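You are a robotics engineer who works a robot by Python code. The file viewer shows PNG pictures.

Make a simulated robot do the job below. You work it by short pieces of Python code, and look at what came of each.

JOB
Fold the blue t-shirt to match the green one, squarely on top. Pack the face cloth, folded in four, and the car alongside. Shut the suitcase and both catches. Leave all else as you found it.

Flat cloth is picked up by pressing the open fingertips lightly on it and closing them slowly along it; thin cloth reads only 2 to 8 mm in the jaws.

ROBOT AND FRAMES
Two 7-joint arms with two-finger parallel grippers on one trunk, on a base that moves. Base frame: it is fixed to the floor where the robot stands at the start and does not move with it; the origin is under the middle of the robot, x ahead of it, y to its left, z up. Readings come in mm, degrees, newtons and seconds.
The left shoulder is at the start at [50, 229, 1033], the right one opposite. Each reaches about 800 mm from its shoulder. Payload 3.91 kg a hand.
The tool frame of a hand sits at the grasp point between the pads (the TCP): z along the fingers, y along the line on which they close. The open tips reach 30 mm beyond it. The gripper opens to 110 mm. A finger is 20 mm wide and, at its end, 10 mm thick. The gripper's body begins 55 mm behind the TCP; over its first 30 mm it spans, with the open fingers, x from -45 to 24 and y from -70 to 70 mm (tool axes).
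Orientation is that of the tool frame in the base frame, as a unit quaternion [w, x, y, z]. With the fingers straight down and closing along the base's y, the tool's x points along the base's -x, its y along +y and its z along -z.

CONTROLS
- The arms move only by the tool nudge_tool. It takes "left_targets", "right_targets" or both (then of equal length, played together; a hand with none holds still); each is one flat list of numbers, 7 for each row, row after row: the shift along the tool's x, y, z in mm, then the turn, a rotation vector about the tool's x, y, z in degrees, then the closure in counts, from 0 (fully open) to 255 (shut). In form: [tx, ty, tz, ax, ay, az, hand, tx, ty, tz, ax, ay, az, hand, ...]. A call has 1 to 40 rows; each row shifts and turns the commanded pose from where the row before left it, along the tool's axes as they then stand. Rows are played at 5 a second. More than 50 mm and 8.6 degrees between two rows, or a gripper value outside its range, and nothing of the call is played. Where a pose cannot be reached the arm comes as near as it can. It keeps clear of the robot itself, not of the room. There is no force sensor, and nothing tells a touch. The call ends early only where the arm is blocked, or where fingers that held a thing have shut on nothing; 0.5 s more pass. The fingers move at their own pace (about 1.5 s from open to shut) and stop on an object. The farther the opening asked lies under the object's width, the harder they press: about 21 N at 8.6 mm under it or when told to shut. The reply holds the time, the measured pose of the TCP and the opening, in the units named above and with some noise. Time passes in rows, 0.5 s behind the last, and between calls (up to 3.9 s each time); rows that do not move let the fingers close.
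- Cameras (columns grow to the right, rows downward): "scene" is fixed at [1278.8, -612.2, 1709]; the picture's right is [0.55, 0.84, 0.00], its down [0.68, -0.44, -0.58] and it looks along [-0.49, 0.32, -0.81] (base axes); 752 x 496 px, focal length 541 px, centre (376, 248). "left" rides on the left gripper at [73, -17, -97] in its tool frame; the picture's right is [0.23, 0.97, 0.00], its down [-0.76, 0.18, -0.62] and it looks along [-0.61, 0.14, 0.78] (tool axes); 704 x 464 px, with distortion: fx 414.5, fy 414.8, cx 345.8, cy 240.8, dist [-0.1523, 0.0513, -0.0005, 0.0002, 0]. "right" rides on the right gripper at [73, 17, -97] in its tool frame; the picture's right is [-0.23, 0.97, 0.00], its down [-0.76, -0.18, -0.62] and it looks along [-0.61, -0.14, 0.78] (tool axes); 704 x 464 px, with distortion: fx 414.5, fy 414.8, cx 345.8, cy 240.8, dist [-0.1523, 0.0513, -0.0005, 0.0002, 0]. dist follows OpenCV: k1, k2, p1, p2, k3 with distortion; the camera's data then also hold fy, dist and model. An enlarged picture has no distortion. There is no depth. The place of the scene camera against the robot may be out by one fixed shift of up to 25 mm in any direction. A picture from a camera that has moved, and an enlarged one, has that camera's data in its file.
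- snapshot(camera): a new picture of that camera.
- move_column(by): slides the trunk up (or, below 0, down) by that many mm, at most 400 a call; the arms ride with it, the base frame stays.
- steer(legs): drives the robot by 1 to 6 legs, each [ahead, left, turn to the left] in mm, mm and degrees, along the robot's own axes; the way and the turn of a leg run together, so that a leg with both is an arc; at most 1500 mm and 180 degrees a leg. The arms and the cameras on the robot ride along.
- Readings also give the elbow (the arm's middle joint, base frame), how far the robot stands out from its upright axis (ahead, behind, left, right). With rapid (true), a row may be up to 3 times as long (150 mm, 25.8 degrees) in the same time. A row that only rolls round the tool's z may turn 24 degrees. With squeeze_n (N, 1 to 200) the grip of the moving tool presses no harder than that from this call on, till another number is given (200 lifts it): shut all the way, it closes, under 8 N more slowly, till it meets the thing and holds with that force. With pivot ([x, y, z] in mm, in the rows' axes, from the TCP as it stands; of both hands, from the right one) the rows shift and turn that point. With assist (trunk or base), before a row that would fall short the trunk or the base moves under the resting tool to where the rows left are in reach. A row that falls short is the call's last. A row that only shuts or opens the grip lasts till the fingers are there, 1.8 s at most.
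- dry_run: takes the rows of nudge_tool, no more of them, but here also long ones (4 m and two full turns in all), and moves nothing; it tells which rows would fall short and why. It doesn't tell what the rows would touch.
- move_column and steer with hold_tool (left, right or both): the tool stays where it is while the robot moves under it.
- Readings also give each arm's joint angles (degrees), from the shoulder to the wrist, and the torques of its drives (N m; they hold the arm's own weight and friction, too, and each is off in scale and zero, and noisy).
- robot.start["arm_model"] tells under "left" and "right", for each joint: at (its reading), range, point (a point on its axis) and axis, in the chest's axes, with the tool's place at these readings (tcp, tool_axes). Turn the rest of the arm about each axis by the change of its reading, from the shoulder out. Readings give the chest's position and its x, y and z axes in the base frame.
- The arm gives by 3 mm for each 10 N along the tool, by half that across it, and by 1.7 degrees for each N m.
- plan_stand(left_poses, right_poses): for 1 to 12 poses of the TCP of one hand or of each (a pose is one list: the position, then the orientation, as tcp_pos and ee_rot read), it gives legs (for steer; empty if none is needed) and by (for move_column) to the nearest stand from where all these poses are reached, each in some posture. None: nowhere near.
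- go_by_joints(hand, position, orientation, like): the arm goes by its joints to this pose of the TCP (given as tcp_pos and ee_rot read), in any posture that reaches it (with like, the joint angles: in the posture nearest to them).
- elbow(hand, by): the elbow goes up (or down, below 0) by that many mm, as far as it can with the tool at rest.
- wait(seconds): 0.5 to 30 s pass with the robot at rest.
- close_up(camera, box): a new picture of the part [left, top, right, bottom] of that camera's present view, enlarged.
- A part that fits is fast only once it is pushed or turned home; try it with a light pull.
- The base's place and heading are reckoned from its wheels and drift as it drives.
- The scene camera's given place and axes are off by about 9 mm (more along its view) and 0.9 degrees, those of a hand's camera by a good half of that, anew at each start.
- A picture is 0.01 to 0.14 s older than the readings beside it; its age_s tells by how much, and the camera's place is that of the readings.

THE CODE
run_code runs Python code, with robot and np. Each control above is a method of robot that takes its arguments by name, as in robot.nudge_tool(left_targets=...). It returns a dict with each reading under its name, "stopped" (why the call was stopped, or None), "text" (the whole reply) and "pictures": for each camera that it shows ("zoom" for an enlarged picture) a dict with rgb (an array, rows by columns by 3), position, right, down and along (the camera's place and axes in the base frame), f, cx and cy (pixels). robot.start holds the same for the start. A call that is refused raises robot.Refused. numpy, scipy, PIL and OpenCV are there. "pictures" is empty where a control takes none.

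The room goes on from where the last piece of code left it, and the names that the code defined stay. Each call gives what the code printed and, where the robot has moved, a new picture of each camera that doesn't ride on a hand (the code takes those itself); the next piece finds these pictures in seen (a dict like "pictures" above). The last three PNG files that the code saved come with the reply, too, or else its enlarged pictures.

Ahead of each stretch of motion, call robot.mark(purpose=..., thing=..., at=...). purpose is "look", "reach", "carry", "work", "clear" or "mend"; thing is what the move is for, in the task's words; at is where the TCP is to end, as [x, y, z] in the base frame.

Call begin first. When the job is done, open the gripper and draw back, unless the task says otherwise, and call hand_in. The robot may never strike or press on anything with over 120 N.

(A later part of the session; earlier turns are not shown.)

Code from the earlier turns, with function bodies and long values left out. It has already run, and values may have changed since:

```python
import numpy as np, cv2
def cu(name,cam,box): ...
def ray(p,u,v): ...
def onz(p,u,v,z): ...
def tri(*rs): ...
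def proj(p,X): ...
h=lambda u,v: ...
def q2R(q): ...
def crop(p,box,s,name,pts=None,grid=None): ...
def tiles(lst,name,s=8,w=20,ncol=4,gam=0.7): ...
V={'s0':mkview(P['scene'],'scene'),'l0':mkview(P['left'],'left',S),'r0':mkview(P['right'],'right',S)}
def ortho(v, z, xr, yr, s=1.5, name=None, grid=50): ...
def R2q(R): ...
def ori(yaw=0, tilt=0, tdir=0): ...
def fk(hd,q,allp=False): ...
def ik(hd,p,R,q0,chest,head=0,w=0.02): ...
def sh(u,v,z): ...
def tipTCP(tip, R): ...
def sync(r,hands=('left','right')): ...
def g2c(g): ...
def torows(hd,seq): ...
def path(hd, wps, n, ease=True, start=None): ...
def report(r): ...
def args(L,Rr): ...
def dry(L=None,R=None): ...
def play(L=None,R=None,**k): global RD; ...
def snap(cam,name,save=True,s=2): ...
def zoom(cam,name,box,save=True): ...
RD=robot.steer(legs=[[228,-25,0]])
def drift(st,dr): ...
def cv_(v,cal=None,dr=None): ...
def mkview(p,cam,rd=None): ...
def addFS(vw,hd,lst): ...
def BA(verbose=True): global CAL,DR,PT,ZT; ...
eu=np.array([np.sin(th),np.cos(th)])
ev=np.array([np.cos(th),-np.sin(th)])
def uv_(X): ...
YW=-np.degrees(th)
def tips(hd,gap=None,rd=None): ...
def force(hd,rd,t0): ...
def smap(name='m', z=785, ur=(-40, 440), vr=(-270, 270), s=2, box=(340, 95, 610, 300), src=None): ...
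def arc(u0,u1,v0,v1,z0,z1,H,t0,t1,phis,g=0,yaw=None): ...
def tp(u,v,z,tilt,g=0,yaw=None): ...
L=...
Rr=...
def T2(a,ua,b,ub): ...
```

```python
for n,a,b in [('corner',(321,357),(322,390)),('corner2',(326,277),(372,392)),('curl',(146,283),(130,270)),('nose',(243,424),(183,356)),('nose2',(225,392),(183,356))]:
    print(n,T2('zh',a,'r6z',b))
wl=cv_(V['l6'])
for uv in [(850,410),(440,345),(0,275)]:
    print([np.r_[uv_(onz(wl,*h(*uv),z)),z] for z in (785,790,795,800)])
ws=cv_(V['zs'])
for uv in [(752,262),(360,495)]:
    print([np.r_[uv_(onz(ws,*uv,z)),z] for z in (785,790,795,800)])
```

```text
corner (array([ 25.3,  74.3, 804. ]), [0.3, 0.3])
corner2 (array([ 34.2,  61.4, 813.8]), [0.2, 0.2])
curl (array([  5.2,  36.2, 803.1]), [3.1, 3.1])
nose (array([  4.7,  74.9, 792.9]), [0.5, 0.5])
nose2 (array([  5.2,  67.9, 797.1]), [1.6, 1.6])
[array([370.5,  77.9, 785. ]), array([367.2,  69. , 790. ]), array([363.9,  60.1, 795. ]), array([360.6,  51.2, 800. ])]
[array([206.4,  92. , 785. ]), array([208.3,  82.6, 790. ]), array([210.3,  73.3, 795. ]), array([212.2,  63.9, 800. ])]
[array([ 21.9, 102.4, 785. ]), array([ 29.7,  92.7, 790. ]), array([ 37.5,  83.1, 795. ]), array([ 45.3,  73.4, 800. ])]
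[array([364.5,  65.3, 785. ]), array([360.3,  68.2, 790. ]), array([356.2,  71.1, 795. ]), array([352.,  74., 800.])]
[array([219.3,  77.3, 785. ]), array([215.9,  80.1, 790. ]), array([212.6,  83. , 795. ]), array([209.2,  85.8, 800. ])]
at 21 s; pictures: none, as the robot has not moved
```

```python
def dirv(du,dv): return np.r_[du*eu+dv*ev,0]
def padpose(pad,R,g,side):
    # pose so that the tip edge centre of the pad on tool side (+1/-1 in y) is at 'pad'
    return (np.array(pad)-R@np.array([0,side*g/2,29.]),R,g)
nL=np.array([.5,.866]);mL=np.array([.866,-.5]);cL=np.array([265,-10.])-8*mL
azL=YW+30
RLs=ori(YW-60,-15,azL);RRs=ori(YW+90,-15,YW)
print(RLs[:,1],RRs[:,1])
def Lp(n,z,g,R=None): return padpose(sh(*(cL+n*nL),z),RLs if R is None else R,g,+1)
def Rp(v,z,g,R=None,u=40): return padpose(sh(u,v,z),RRs if R is None else R,g,-1)
ch=np.array(RD['chest position'])
for hd,w in(('left',Lp(52,792,76)),('right',Rp(84,802,70))):
    print(hd,w[0],ik(hd,w[0],w[1],np.array(RD[hd+'_joint angles']),ch))
L=path('left',[Lp(50,850,76)+(.72,),Lp(53,794,76)+(1,)],16)
Rr=path('right',[Rp(82,855,70)+(.72,),Rp(86,803,70)+(1,)],16)
dry(L,Rr)
```

```text
[ 0.9  0.4 -0.3] [-1.   0.   0.3]
left [737.8 106.2 829.8] (array([ 83.6,  28.7, -83.5,  76.4,  98.3, -95.9, -14.4]), 0.0, 0.0, array([ 563.7,  335.9, 1005. ]))
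right [ 770.6 -125.1  839.1] (array([  98.8,   24.7, -103.8,   96. ,  -90. ,   79. , -170. ]), 61.9, 34.1, array([ 570.6, -365.4, 1073.7]))
left_targets 16 max step 13.7 7.8
right_targets 16 max step 12.9 10.7
right hand would fall short: row 8, 9, 10, 11, 12, 13, 14, 15, 16 (row 8: joint 7 at its end (1 is at the shoulder); short by 8.0 mm and 10.0 degrees; another posture of the arm reaches the last pose; with assist the robot looks for a place from which the rows are in reach)
at 21 s; pictures: scene
```

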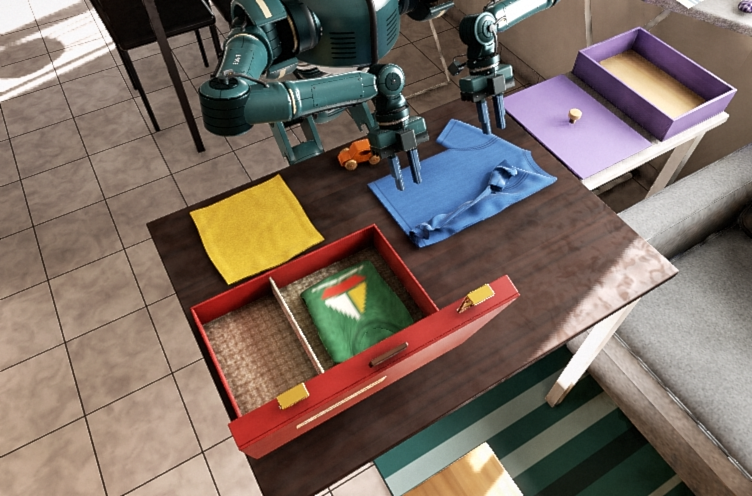

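```python
RRs=ori(YW-90,-15,YW)
def Rp(v,z,g,R=None,u=40): return padpose(sh(u,v,z),RRs if R is None else R,g,+1)
L=path('left',[Lp(50,845,76)+(.75,),Lp(53,795,76)+(1,)],20)
Rr=path('right',[Rp(84,850,70)+(.75,),Rp(88,804,70)+(1,)],20)
dry(L,Rr)
```

```text
left_targets 20 max step 10.4 6.0
right_targets 20 max step 9.7 8.2
every row is in reach
at 21 s; pictures: scene
```

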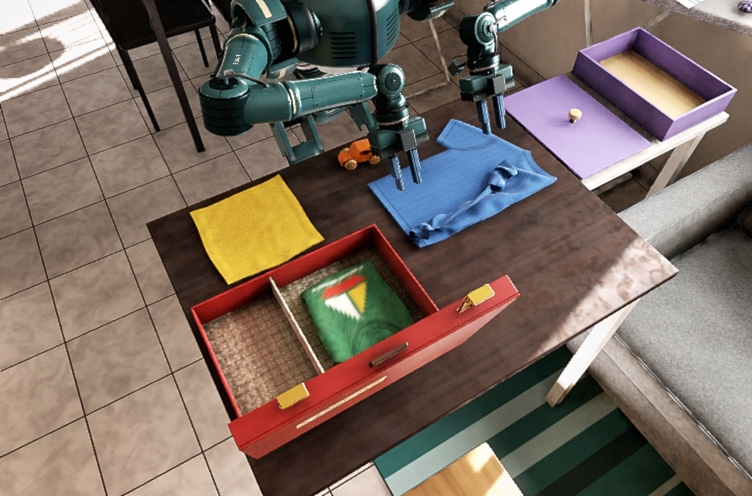

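```python
robot.mark(purpose='mend',thing='blue t-shirt',at=list(map(float,L[-1][0])))
play(L,Rr)
snap('left','l7');snap('right','r7');zoom('scene','z',[380,130,580,265])
```

```text
t 25.5 stopped None base [234.3, -23.3, 0.4] chest [233.7, -24.2, 1035.4]
left [739.4, 106.8, 833.6] err [0.7 0.1 0.8] 0.3 gap 76.0 q [89.9, 27.7, -93.2, 75.0, 105.4, -91.1, -16.3] tau [12.38, -0.07, 4.43, -0.12, 0.19, -0.08, 0.02]
right [773.8, -125.1, 840.3] err [-0.8  0.2 -0.8] 0.2 gap 69.5 q [91.3, 15.9, -95.2, 58.3, -75.5, 97.1, -44.4] tau [18.2, 0.79, 3.82, -0.15, 0.28, 0.05, 0.03]
at 25 s; pictures: scene, l7.png, r7.png, z.png
```

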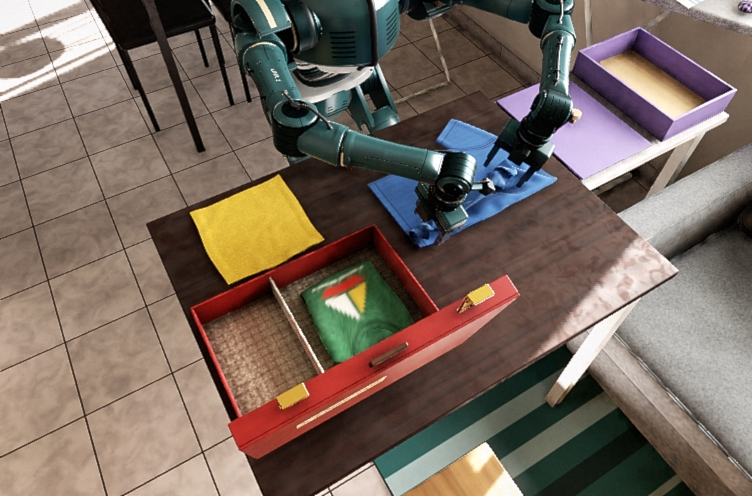

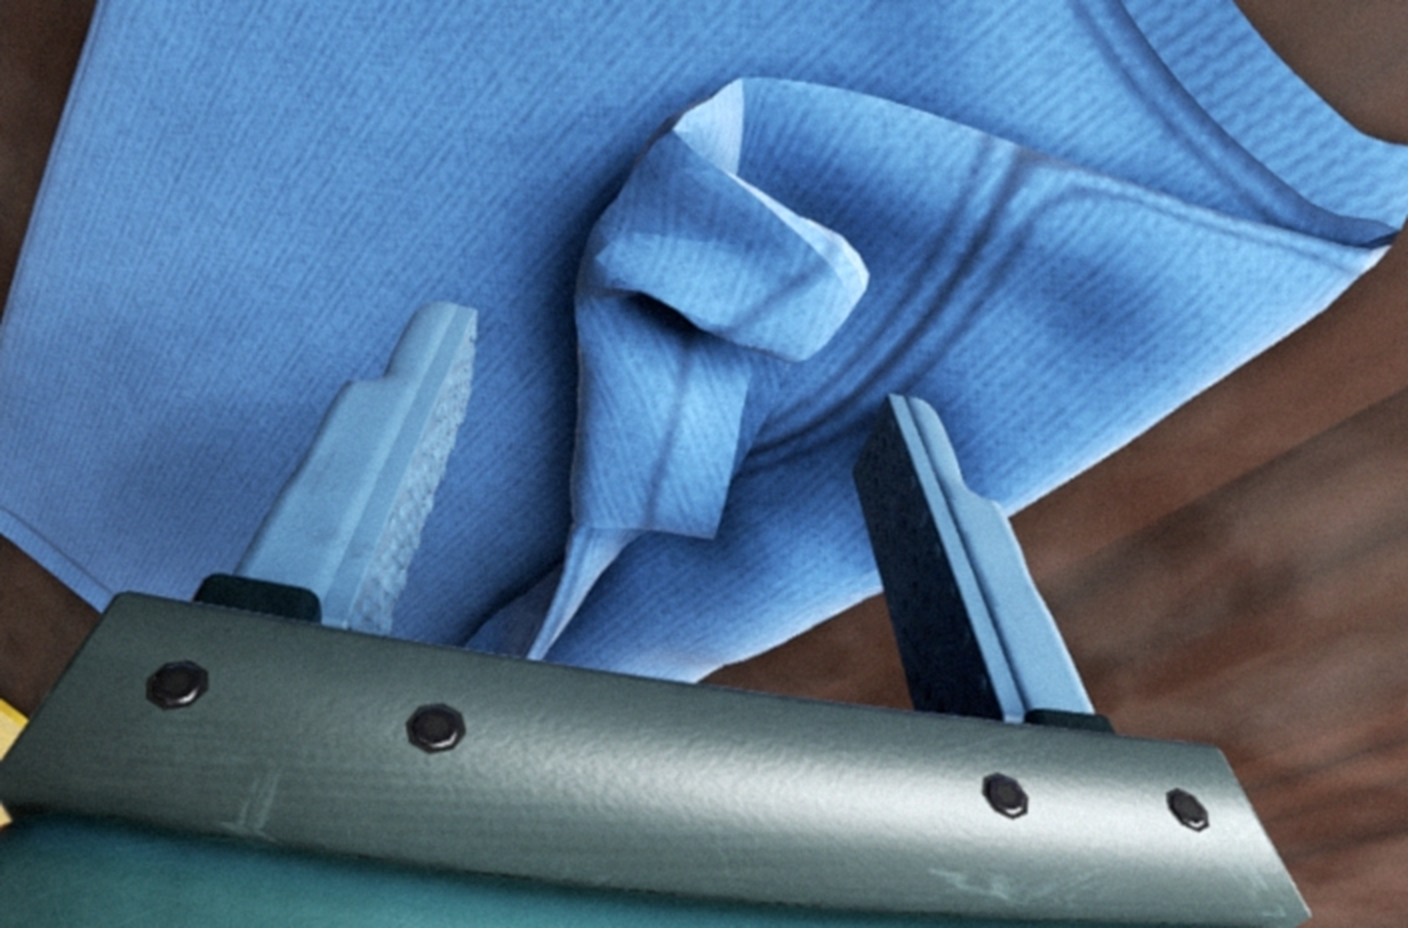

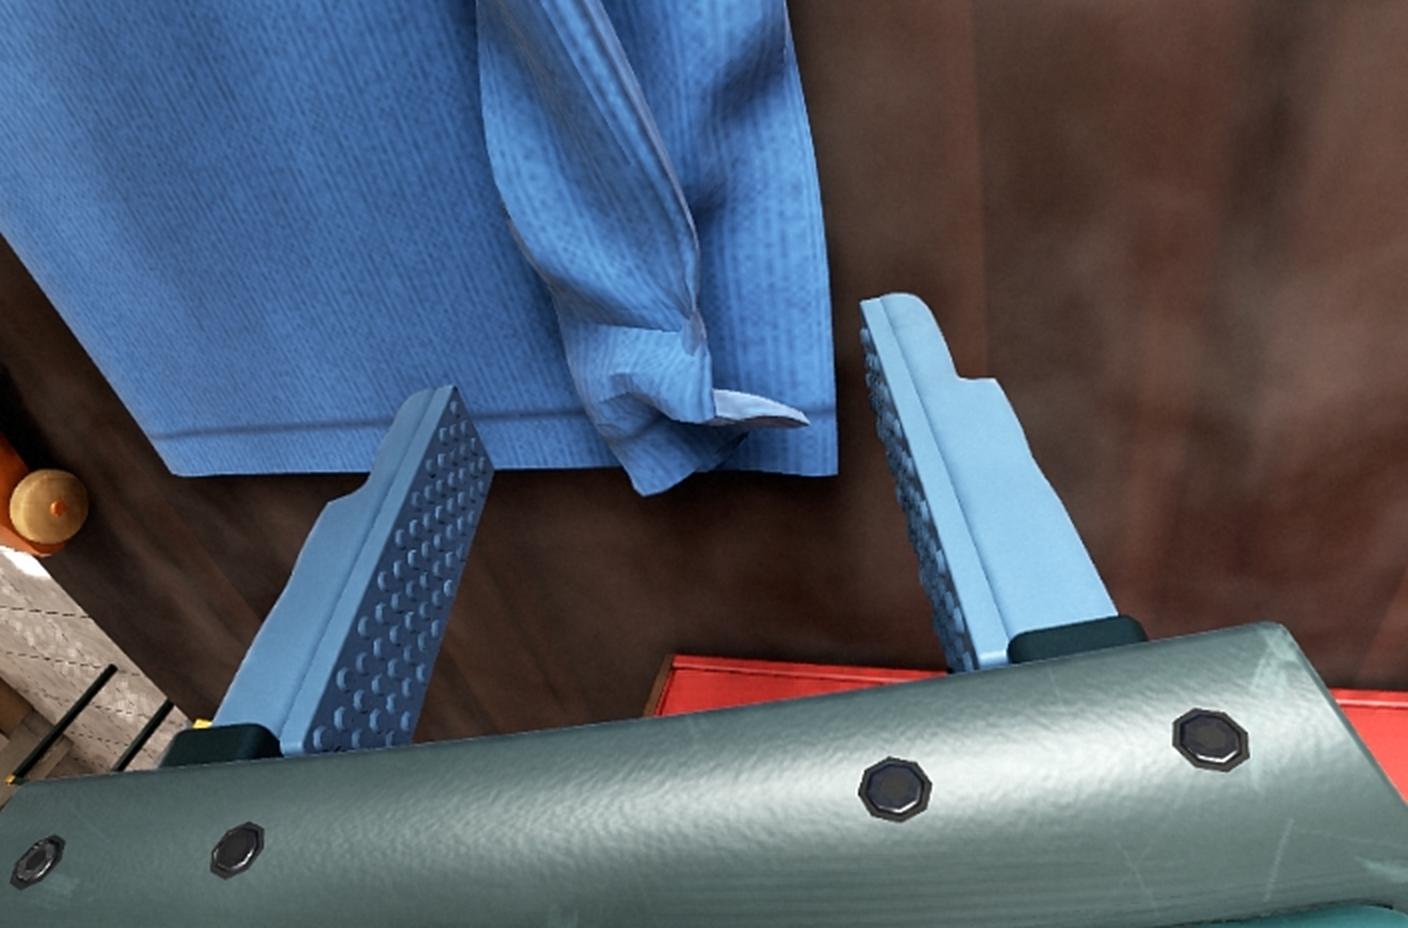

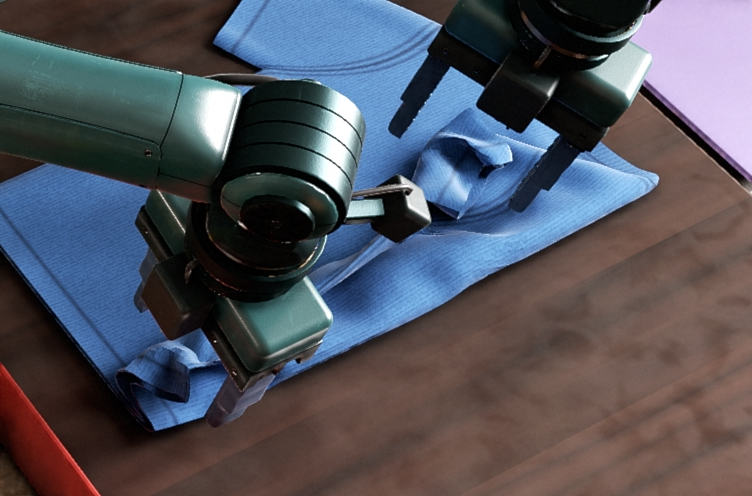

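```python
cL=np.array([265,-10.])+1*mL
L=path('left',[Lp(47,790,74)+(.25,),Lp(20,789,60)+(.7,),Lp(2,791,50)+(1,)],8)
Rr=path('right',[Rp(80,801,68,u=41)+(.25,),Rp(55,800,56,u=41)+(.7,),Rp(38,801,48,u=41)+(1,)],8)
play(L,Rr)
snap('left','l7');snap('right','r7');zoom('scene','z',[380,130,580,265])
```

```text
t 27.8 stopped None base [234.3, -23.3, 0.4] chest [233.7, -24.1, 1035.4]
left [700.7, 96.9, 826.1] err [ 0.3 -0.2  0.6] 0.1 gap 49.7 q [88.8, 31.5, -93.0, 86.6, 104.1, -88.6, -8.8] tau [11.8, -0.01, 4.66, 0.06, 0.25, -0.1, -0.05]
right [734.5, -122.1, 835.0] err [-0.8  0.3 -0.2] 0.2 gap 47.2 q [91.1, 21.7, -95.1, 72.9, -75.5, 94.5, -35.4] tau [16.9, 0.39, 4.51, -0.65, 0.31, 0.09, -0.03]
at 28 s; pictures: scene, l7.png, r7.png, z.png
```

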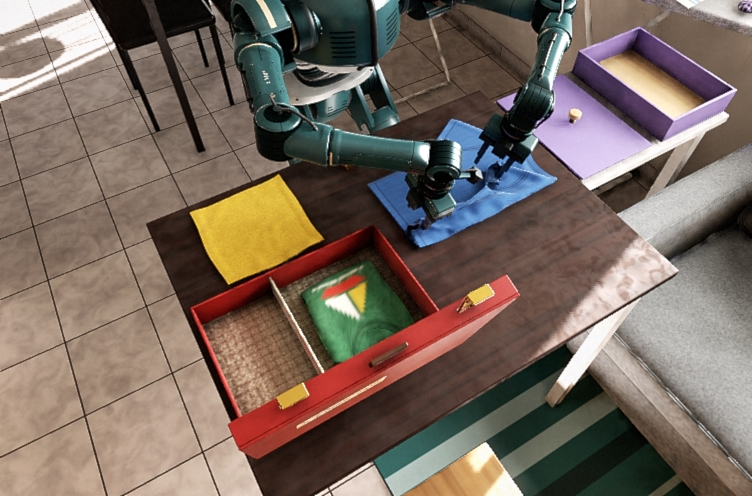

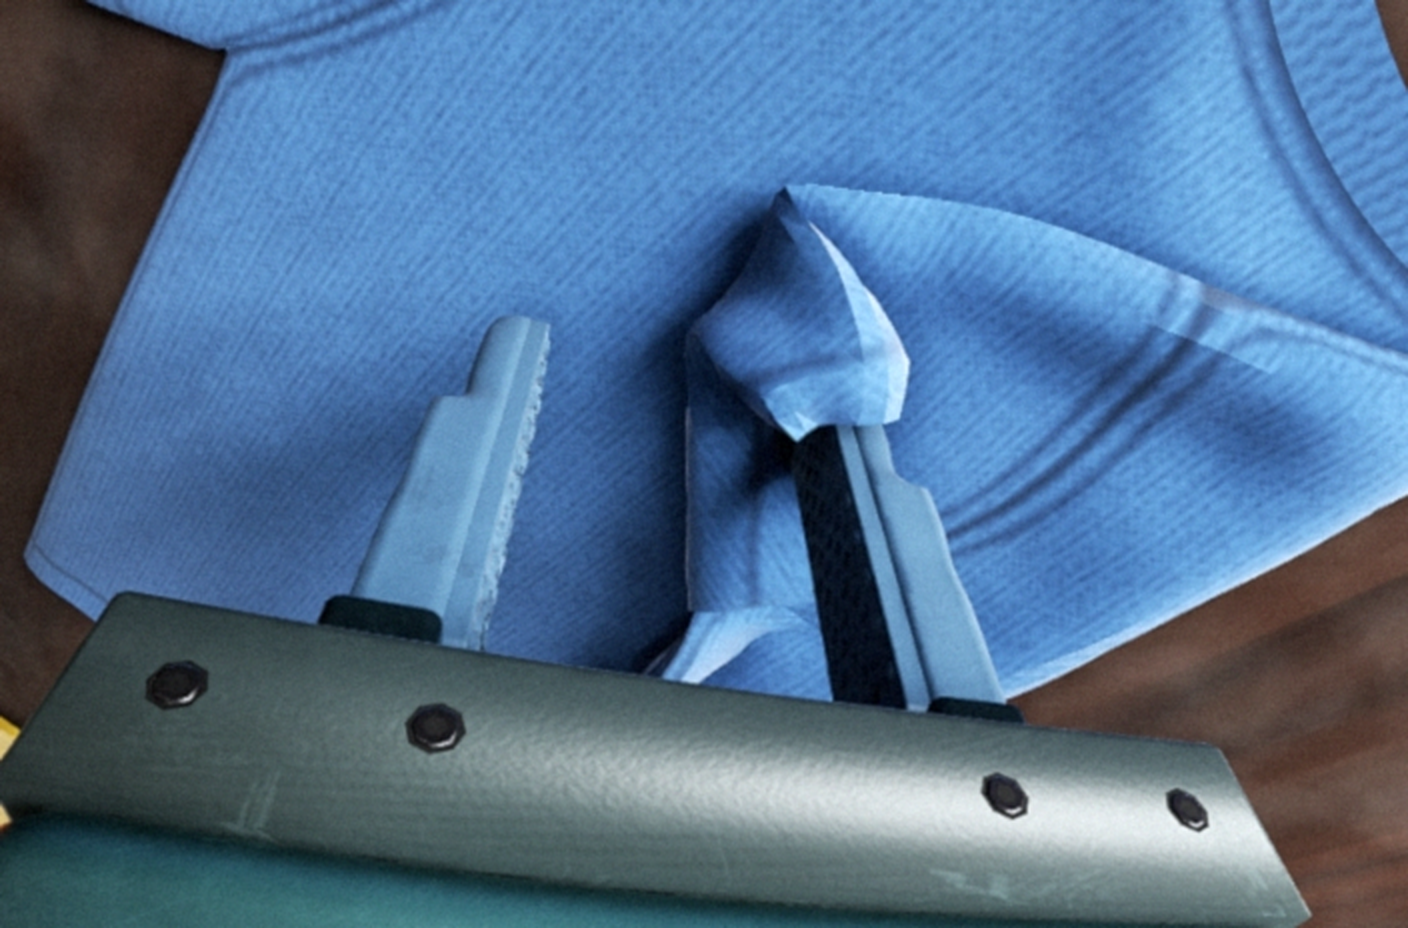

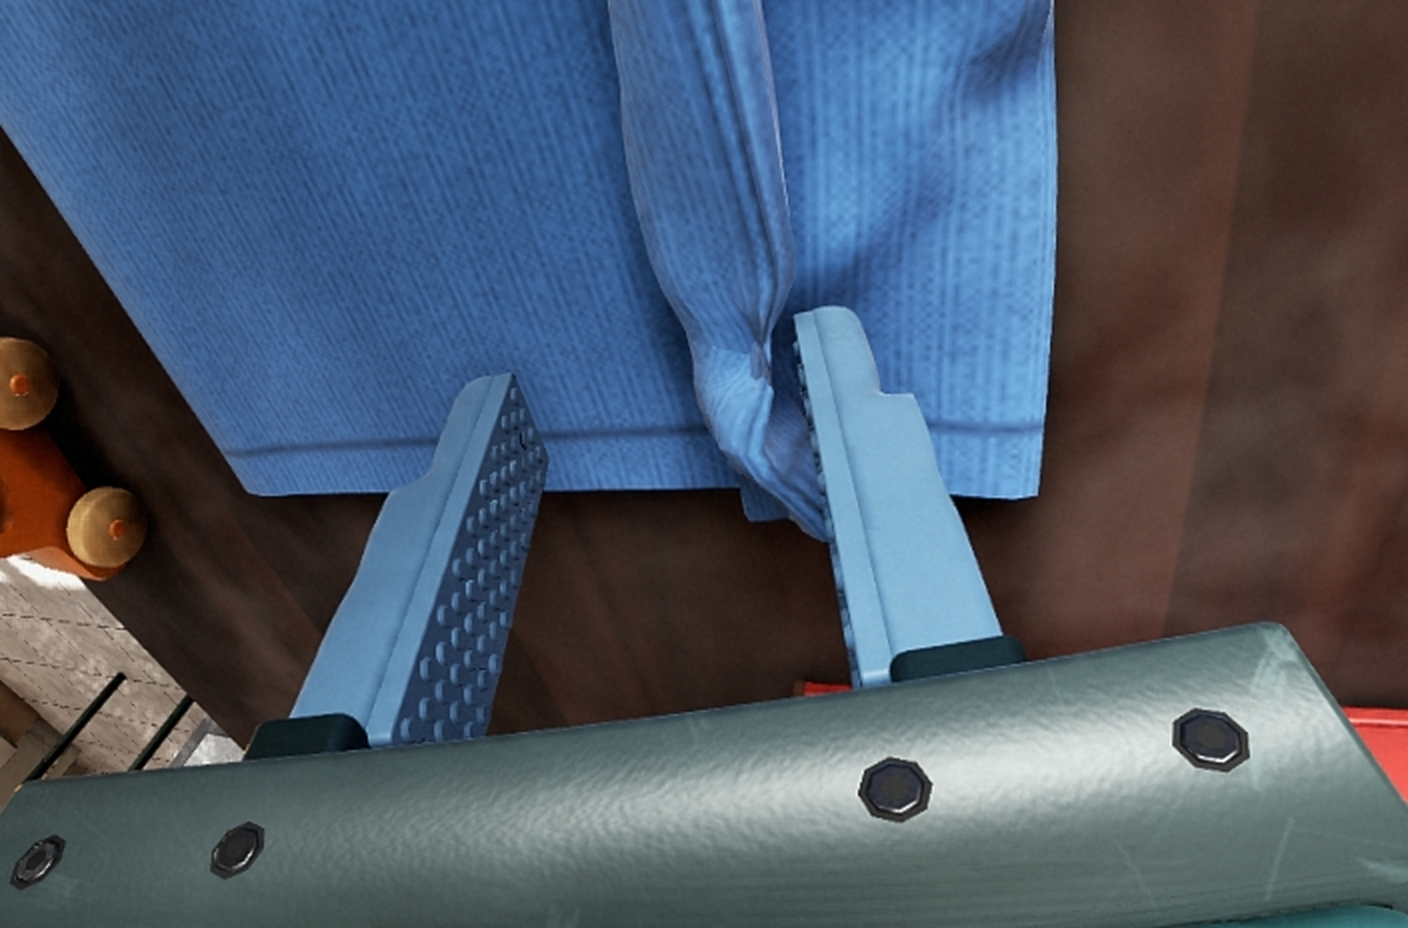

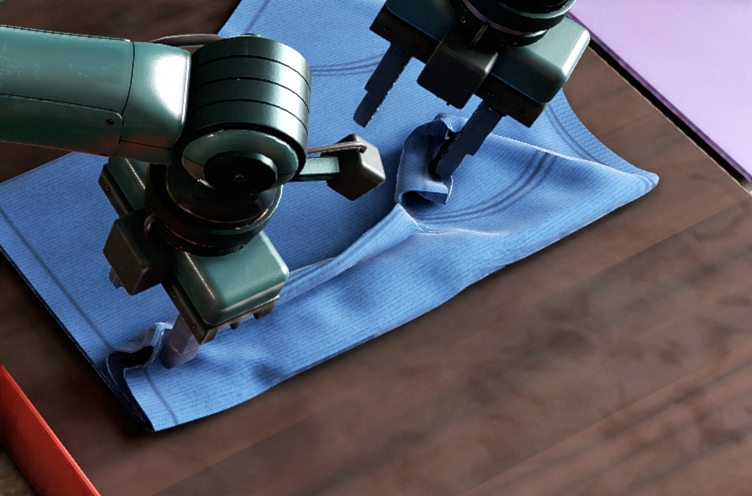

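```python
L=path('left',[Lp(-15,793,48)+(.5,),Lp(-30,799,46)+(1,)],6)
Rr=path('right',[Rp(33,801,20,u=41)+(.55,),Rp(31,801,0,u=41)+(1,)],6,ease=False)
play(L,Rr,squeeze_n=12)
snap('left','l7');snap('right','r7');zoom('scene','z',[380,130,580,265])
```

```text
t 29.4 stopped None base [234.3, -23.3, 0.4] chest [233.7, -24.1, 1035.4]
left [673.7, 83.5, 833.8] err [0.  0.1 0.8] 0.1 gap 46.4 q [89.3, 32.5, -92.2, 93.4, 104.3, -88.1, -2.9] tau [11.47, -0.13, 4.81, -0.67, 0.28, -0.13, -0.08]
right [750.4, -123.1, 828.7] err [-1.1  0.1 -0.3] 0.1 gap 8.6 q [90.4, 19.5, -95.2, 67.3, -76.0, 94.8, -39.1] tau [17.31, 0.91, 4.24, -0.18, 0.26, -0.02, 0.05]
at 30 s; pictures: scene, l7.png, r7.png, z.png
```

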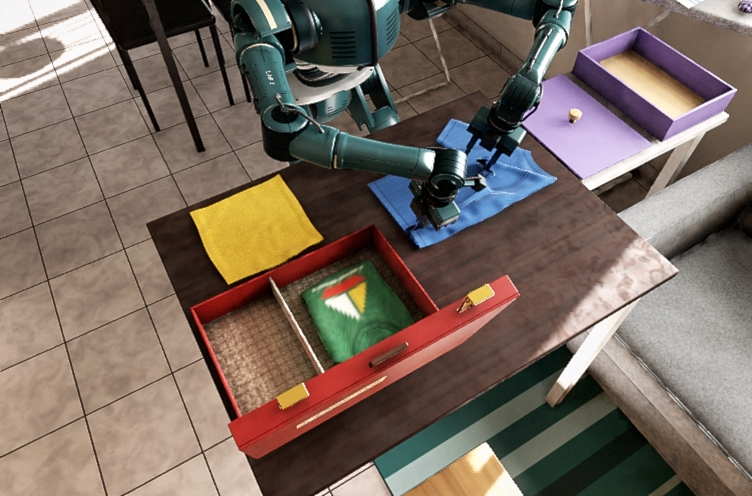

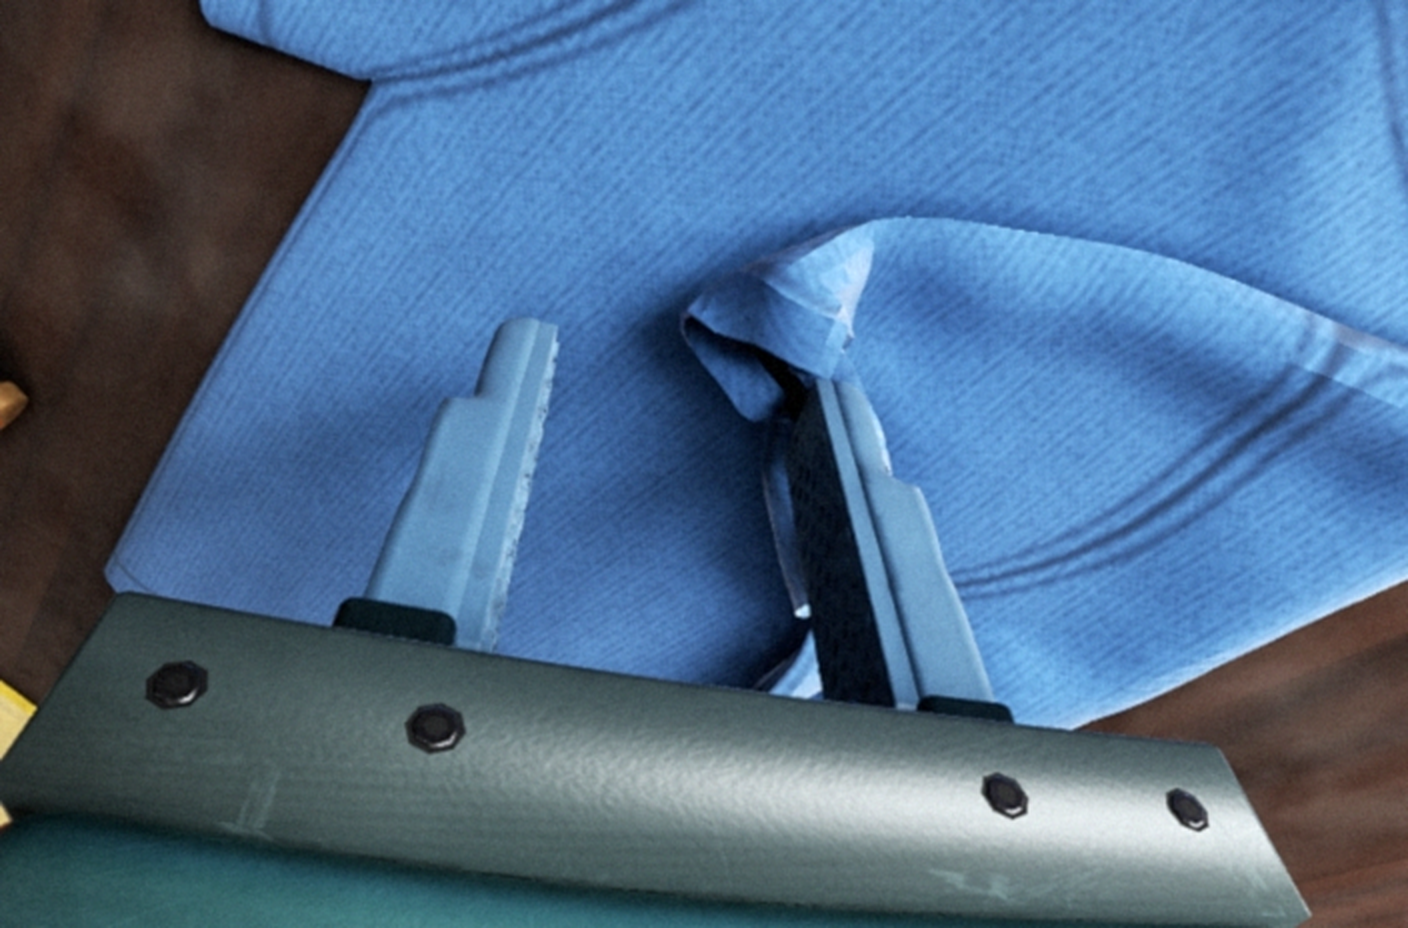

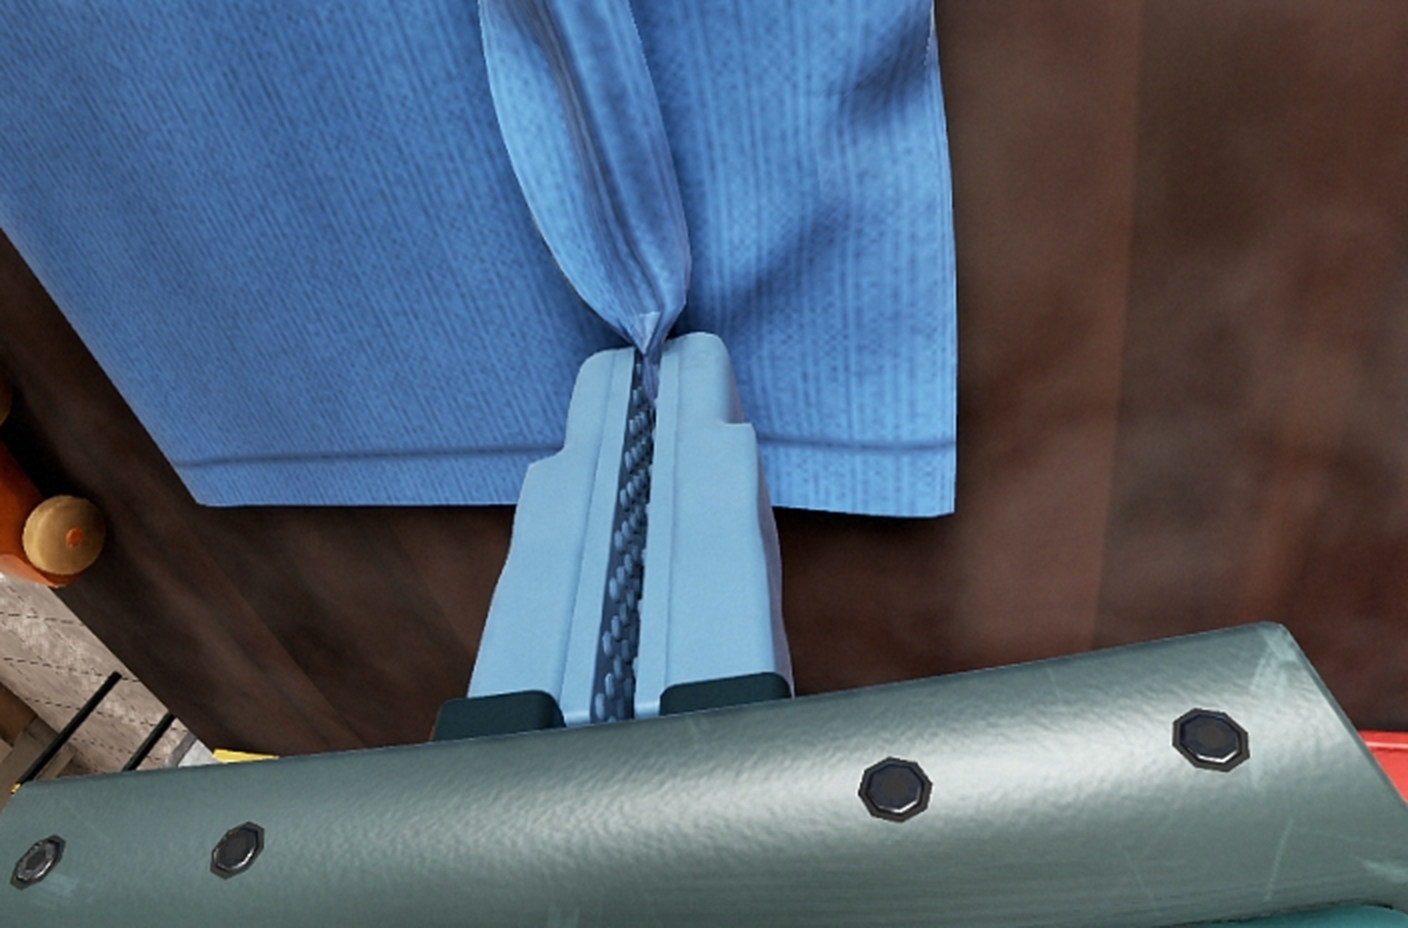

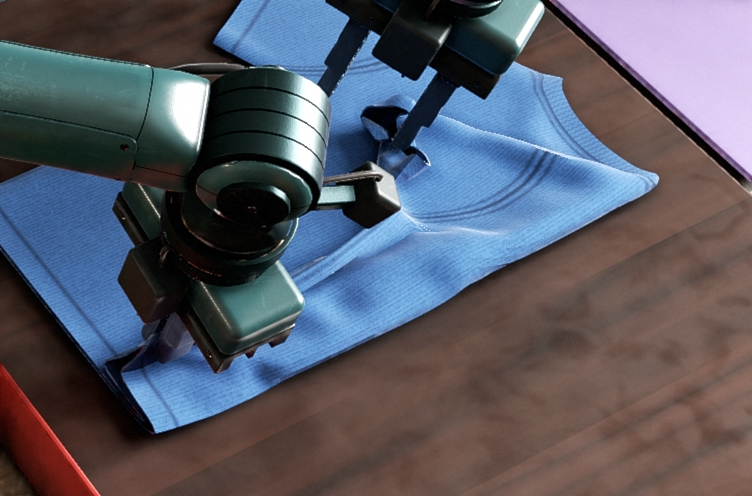

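```python
zoom('scene','zs',[460,145,520,190]);zoom('left','l7z',[300,90,480,260])
```

```text
at 30 s; pictures: zs.png, l7z.png
```

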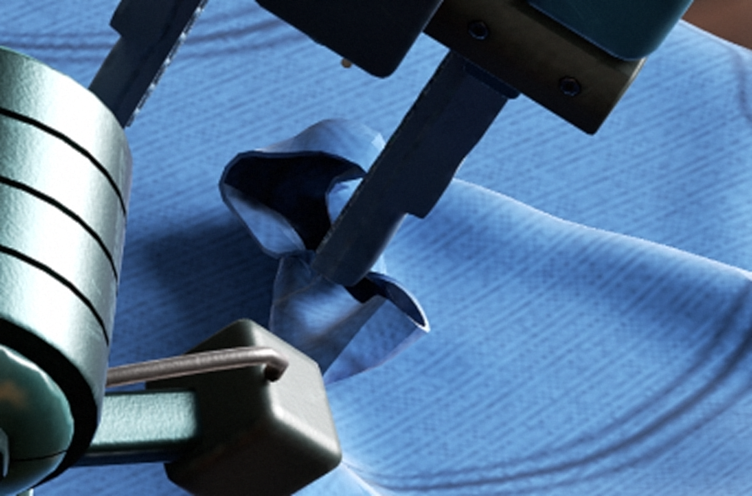

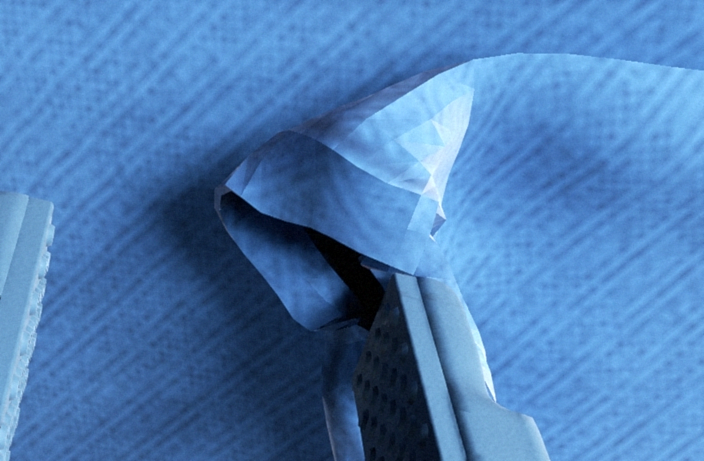

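```python
def nm_(x): d=x[:2]-np.array([265,-10.]);return np.array([d@nL,d@mL,x[2]])
for n,a,b in [('A',(222,182),(217,193)),('B',(275,257),(312,328)),('top',(335,120),(440,75)),('top2',(335,120),(300,130)),('rim',(365,172),(432,270)),('tip',(340,285),(400,275))]:
    x,e=T2('zs',a,'l7z',b);print(n,x,nm_(x),e)
print([nm_(np.r_[uv_(x),x[2]]) for x in tips('left')])
```

```text
A [247.4 -64.5 796.5] [-56.   12.  796.5] [0.5, 0.5]
B [243.4 -40.4 797.4] [-37.2  -3.5 797.4] [0.3, 0.3]
top [279.3 -60.8 800. ] [-36.9  37.8 800. ] [4.3, 4.3]
top2 [269.4 -62.2 807.3] [-43.   29.9 807.3] [3.6, 3.6]
rim [267.  -41.5 808.8] [-26.3  17.5 808.8] [1.2, 1.2]
tip [256.2 -34.9 787.8] [-26.    4.8 787.8] [1.8, 1.8]
[array([-74.6,  10.6, 811.7]), array([-74.6,  -8.4, 811.7]), array([-29.8,  10.7, 799.6]), array([-29.8,  -8.3, 799.5])]
at 30 s; pictures: none, as the robot has not moved
```

```python
cL=np.array([265,-10.])+17*mL
RL0=ori(YW-60,-4,azL)
L=path('left',[Lp(-19,793,48,RL0)+(.4,),Lp(-22,788,42,RL0)+(.55,),Lp(-40,788,0,RL0)+(1,)],9,ease=False)
L+=[L[-1]]
play(L,None,squeeze_n=12)
snap('left','l7');zoom('scene','z',[380,130,580,265])
```

```text
t 37.8 stopped None base [234.3, -23.3, 0.4] chest [233.8, -24.4, 1033.3]
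left [672.7, 100.4, 817.8] err [ 0.4 -0.3  0.9] 0.1 gap 2.2 q [92.4, 35.4, -97.7, 101.9, 94.6, -83.1, 2.5] tau [10.64, -0.81, 4.61, -0.28, 0.04, -0.01, 0.0]
right [750.9, -123.3, 828.9] err [-0.6 -0.1 -0.1] 0.1 gap 3.2 q [91.0, 19.4, -95.9, 67.2, -75.3, 94.6, -39.2] tau [17.24, 0.45, 4.44, -0.17, 0.29, 0.07, 0.03]
at 38 s; pictures: scene, l7.png, z.png
```

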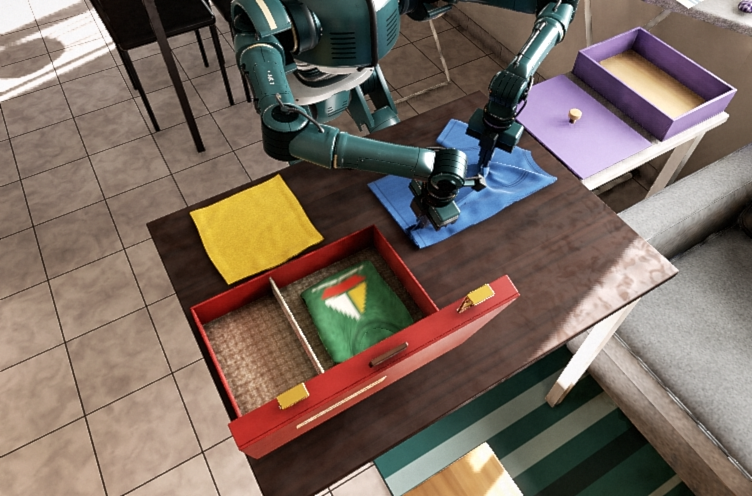

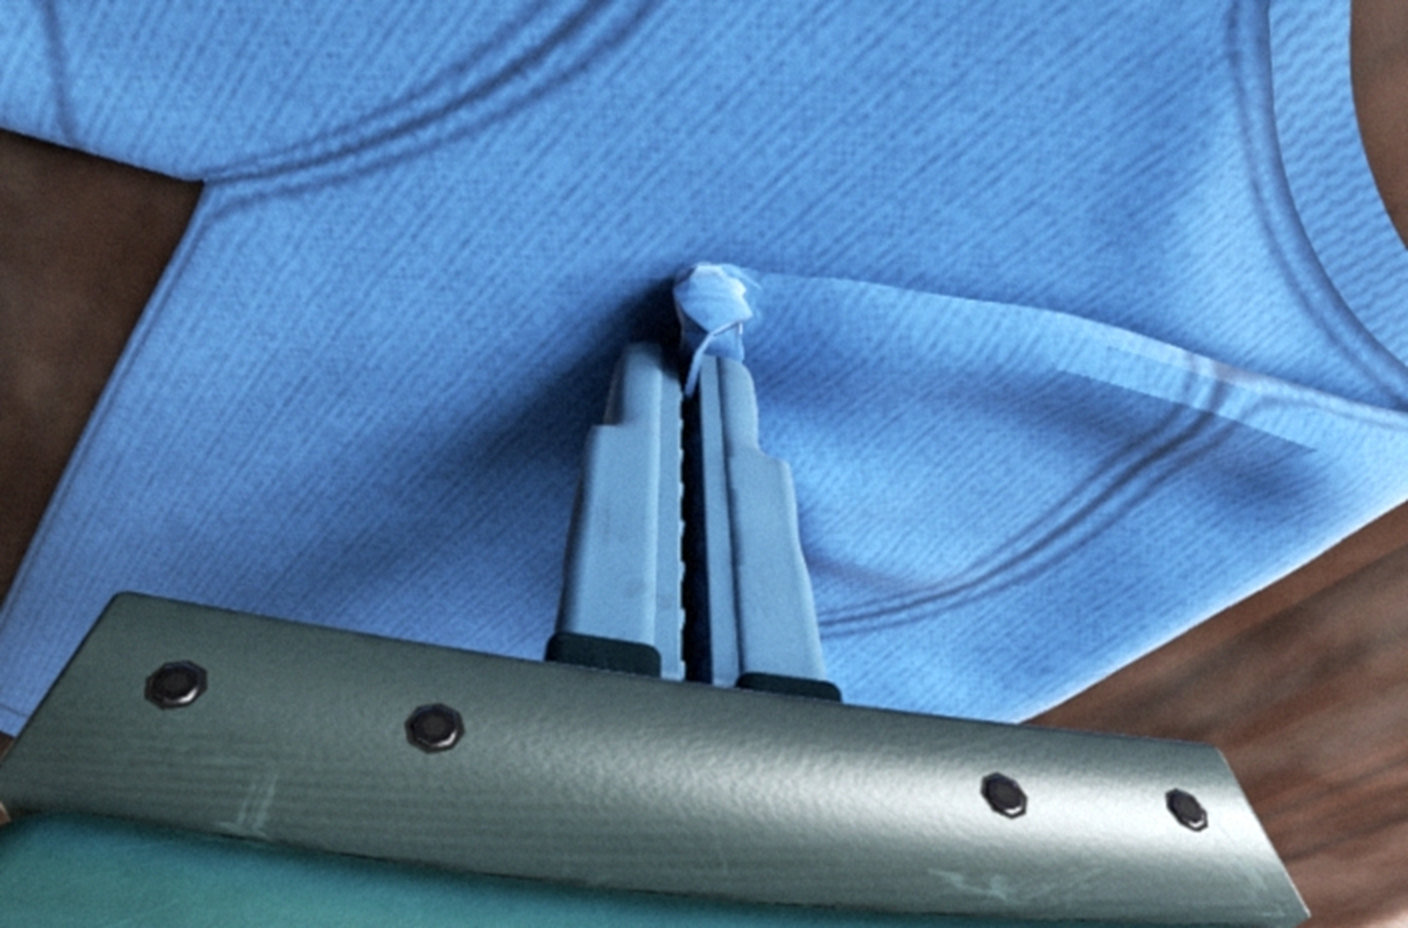

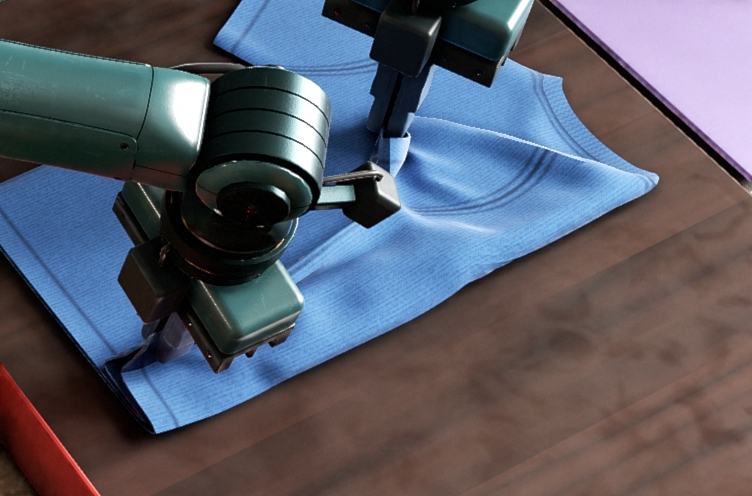

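```python
def tc(u,v,z,yaw,tilt,g=0,az=0):
    R=ori(YW+yaw,tilt,YW+az);return (sh(u,v,z)-R@np.array([0,0,29.]),R,g)
L=path('left',[tc(268,-22,848,-63,0)+(.35,),tc(278,34,884,-66,0)+(.68,),tc(285,97,890,-68,0)+(1,)],10)
Rr=path('right',[tc(41,45,814,-90,-8)+(.35,),tc(41,66,824,-90,-2)+(.68,),tc(41,88,826,-90,0)+(1,)],10)
dry(L,Rr)
play(L,Rr)
snap('left','l7',s=1);zoom('scene','z',[380,130,580,265]);smap(z=788)
```

```text
left_targets 10 max step 26.8 1.5
right_targets 10 max step 8.3 2.3
every row is in reach
t 40.6 stopped None base [234.3, -23.3, 0.4] chest [233.6, -24.3, 1032.8]
left [822.1, 117.6, 919.4] err [ 0.4 -0.1  0.4] 0.2 gap 2.2 q [99.5, 19.0, -92.9, 58.0, 97.6, -94.9, -31.9] tau [13.92, -0.06, 3.99, -0.94, -0.04, -0.04, 0.01]
right [800.7, -125.7, 855.1] err [-0.2 -0.1  0.1] 0.3 gap 3.2 q [94.8, 19.5, -96.1, 67.2, -84.1, 87.4, -39.4] tau [17.36, 0.36, 4.32, -0.39, -0.02, -0.1, 0.12]
at 41 s; pictures: scene, l7.png, z.png, m.png
```

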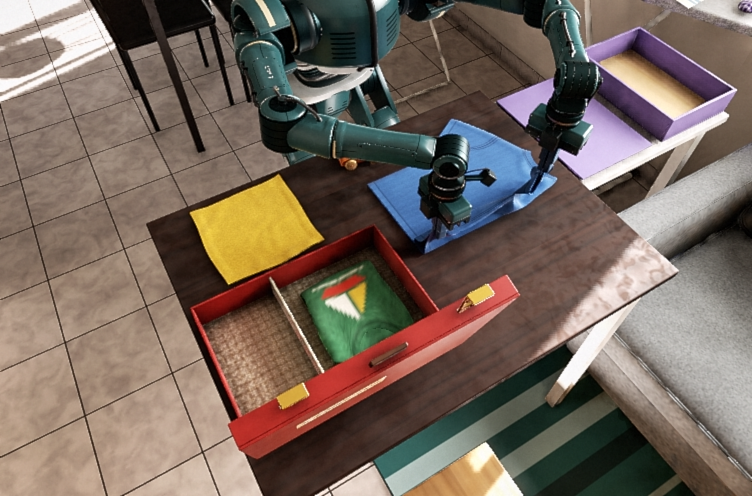

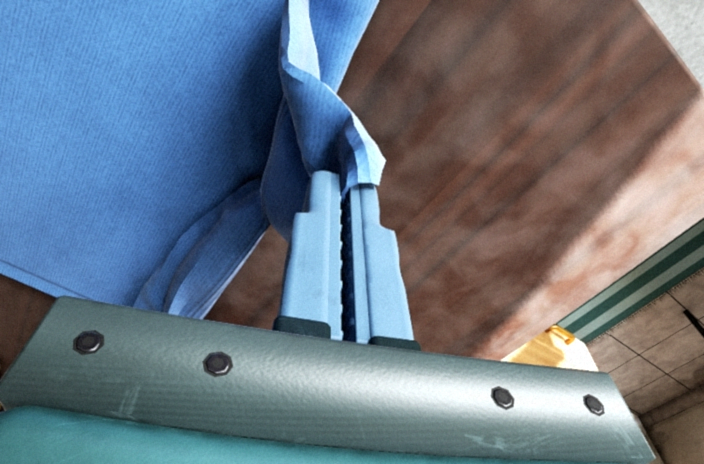

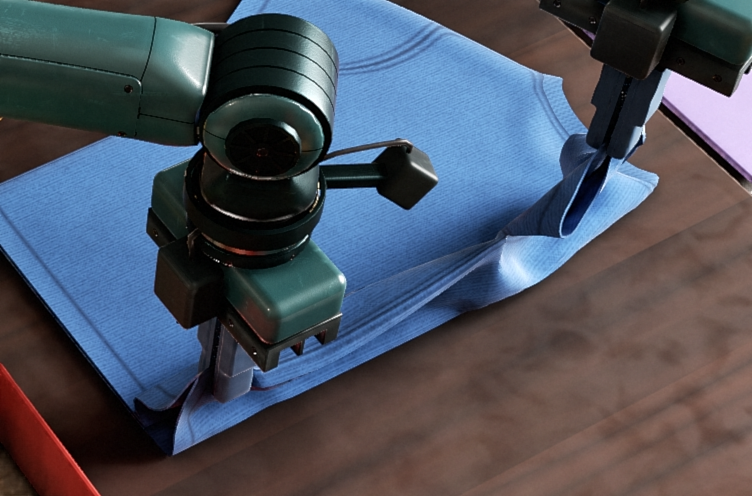

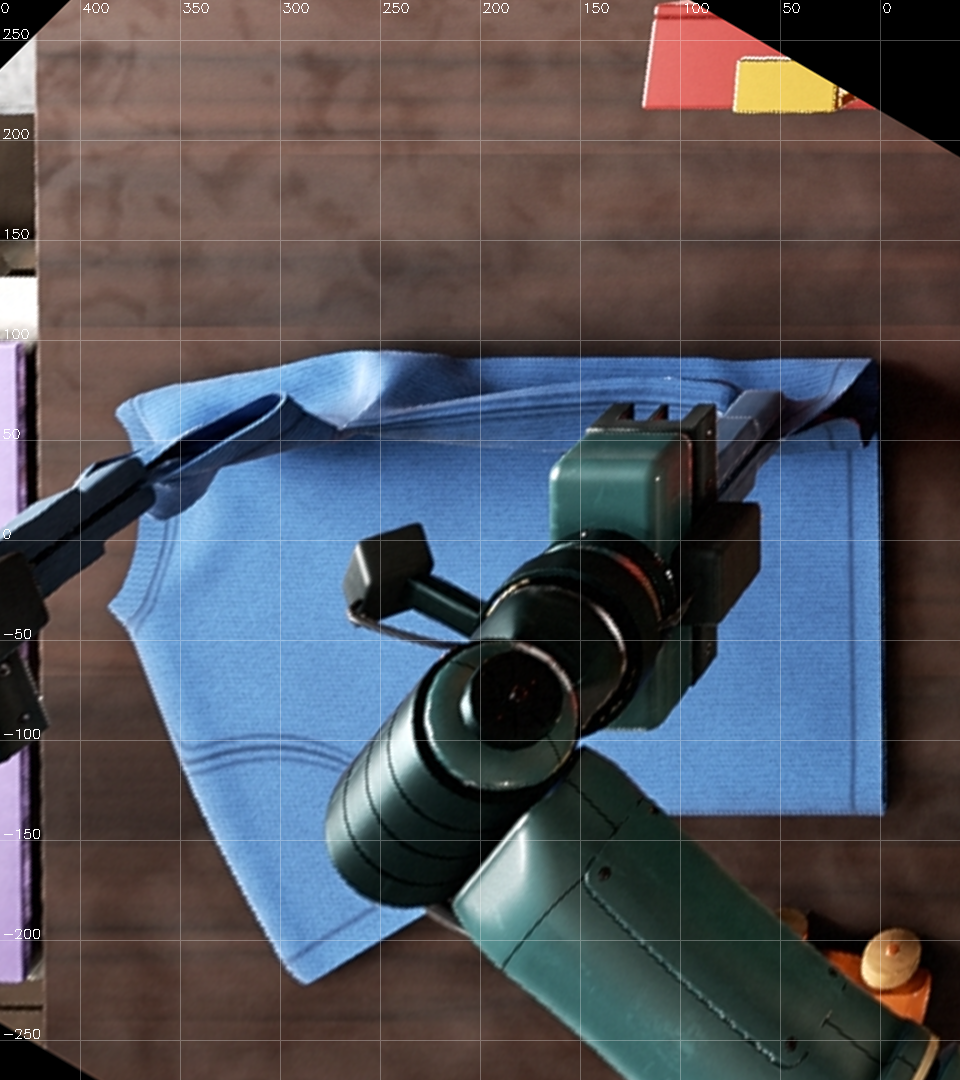

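```python
robot.mark(purpose='work',thing='blue t-shirt',at=list(map(float,tc(283,-14,800,-66,35)[0])))
L=path('left',[tc(285,48,876,-68,12,az=20)+(.35,),tc(283,6,842,-66,26,az=20)+(.7,),tc(280,-16,800,-66,36,az=20)+(1,)],10)
Rr=path('right',[tc(41,72,822,-90,12)+(.35,),tc(41,58,814,-90,26)+(.7,),tc(41,50,803,-90,38)+(1,)],10)
dry(L,Rr)
play(L,Rr)
snap('left','l7',s=1);zoom('scene','z',[380,130,580,265]);smap(z=788)
```

```text
left_targets 10 max step 22.4 5.0
right_targets 10 max step 8.4 5.0
every row is in reach
t 43.7 stopped None base [234.3, -23.3, 0.4] chest [233.6, -24.2, 1035.2]
left [692.3, 113.1, 823.7] err [-0.  -0.   0.2] 0.3 gap 2.2 q [96.5, 34.5, -108.6, 121.4, 51.7, -84.9, 23.9] tau [9.86, -0.23, 4.23, -0.3, -0.57, -0.39, 0.0]
right [744.9, -122.6, 825.4] err [-0.2  0.3 -0.5] 0.1 gap 3.2 q [95.6, 31.9, -107.8, 112.3, -130.8, 73.5, 4.4] tau [14.36, 0.82, 5.16, 0.11, -0.69, 0.03, 0.01]
at 44 s; pictures: scene, l7.png, z.png, m.png
```

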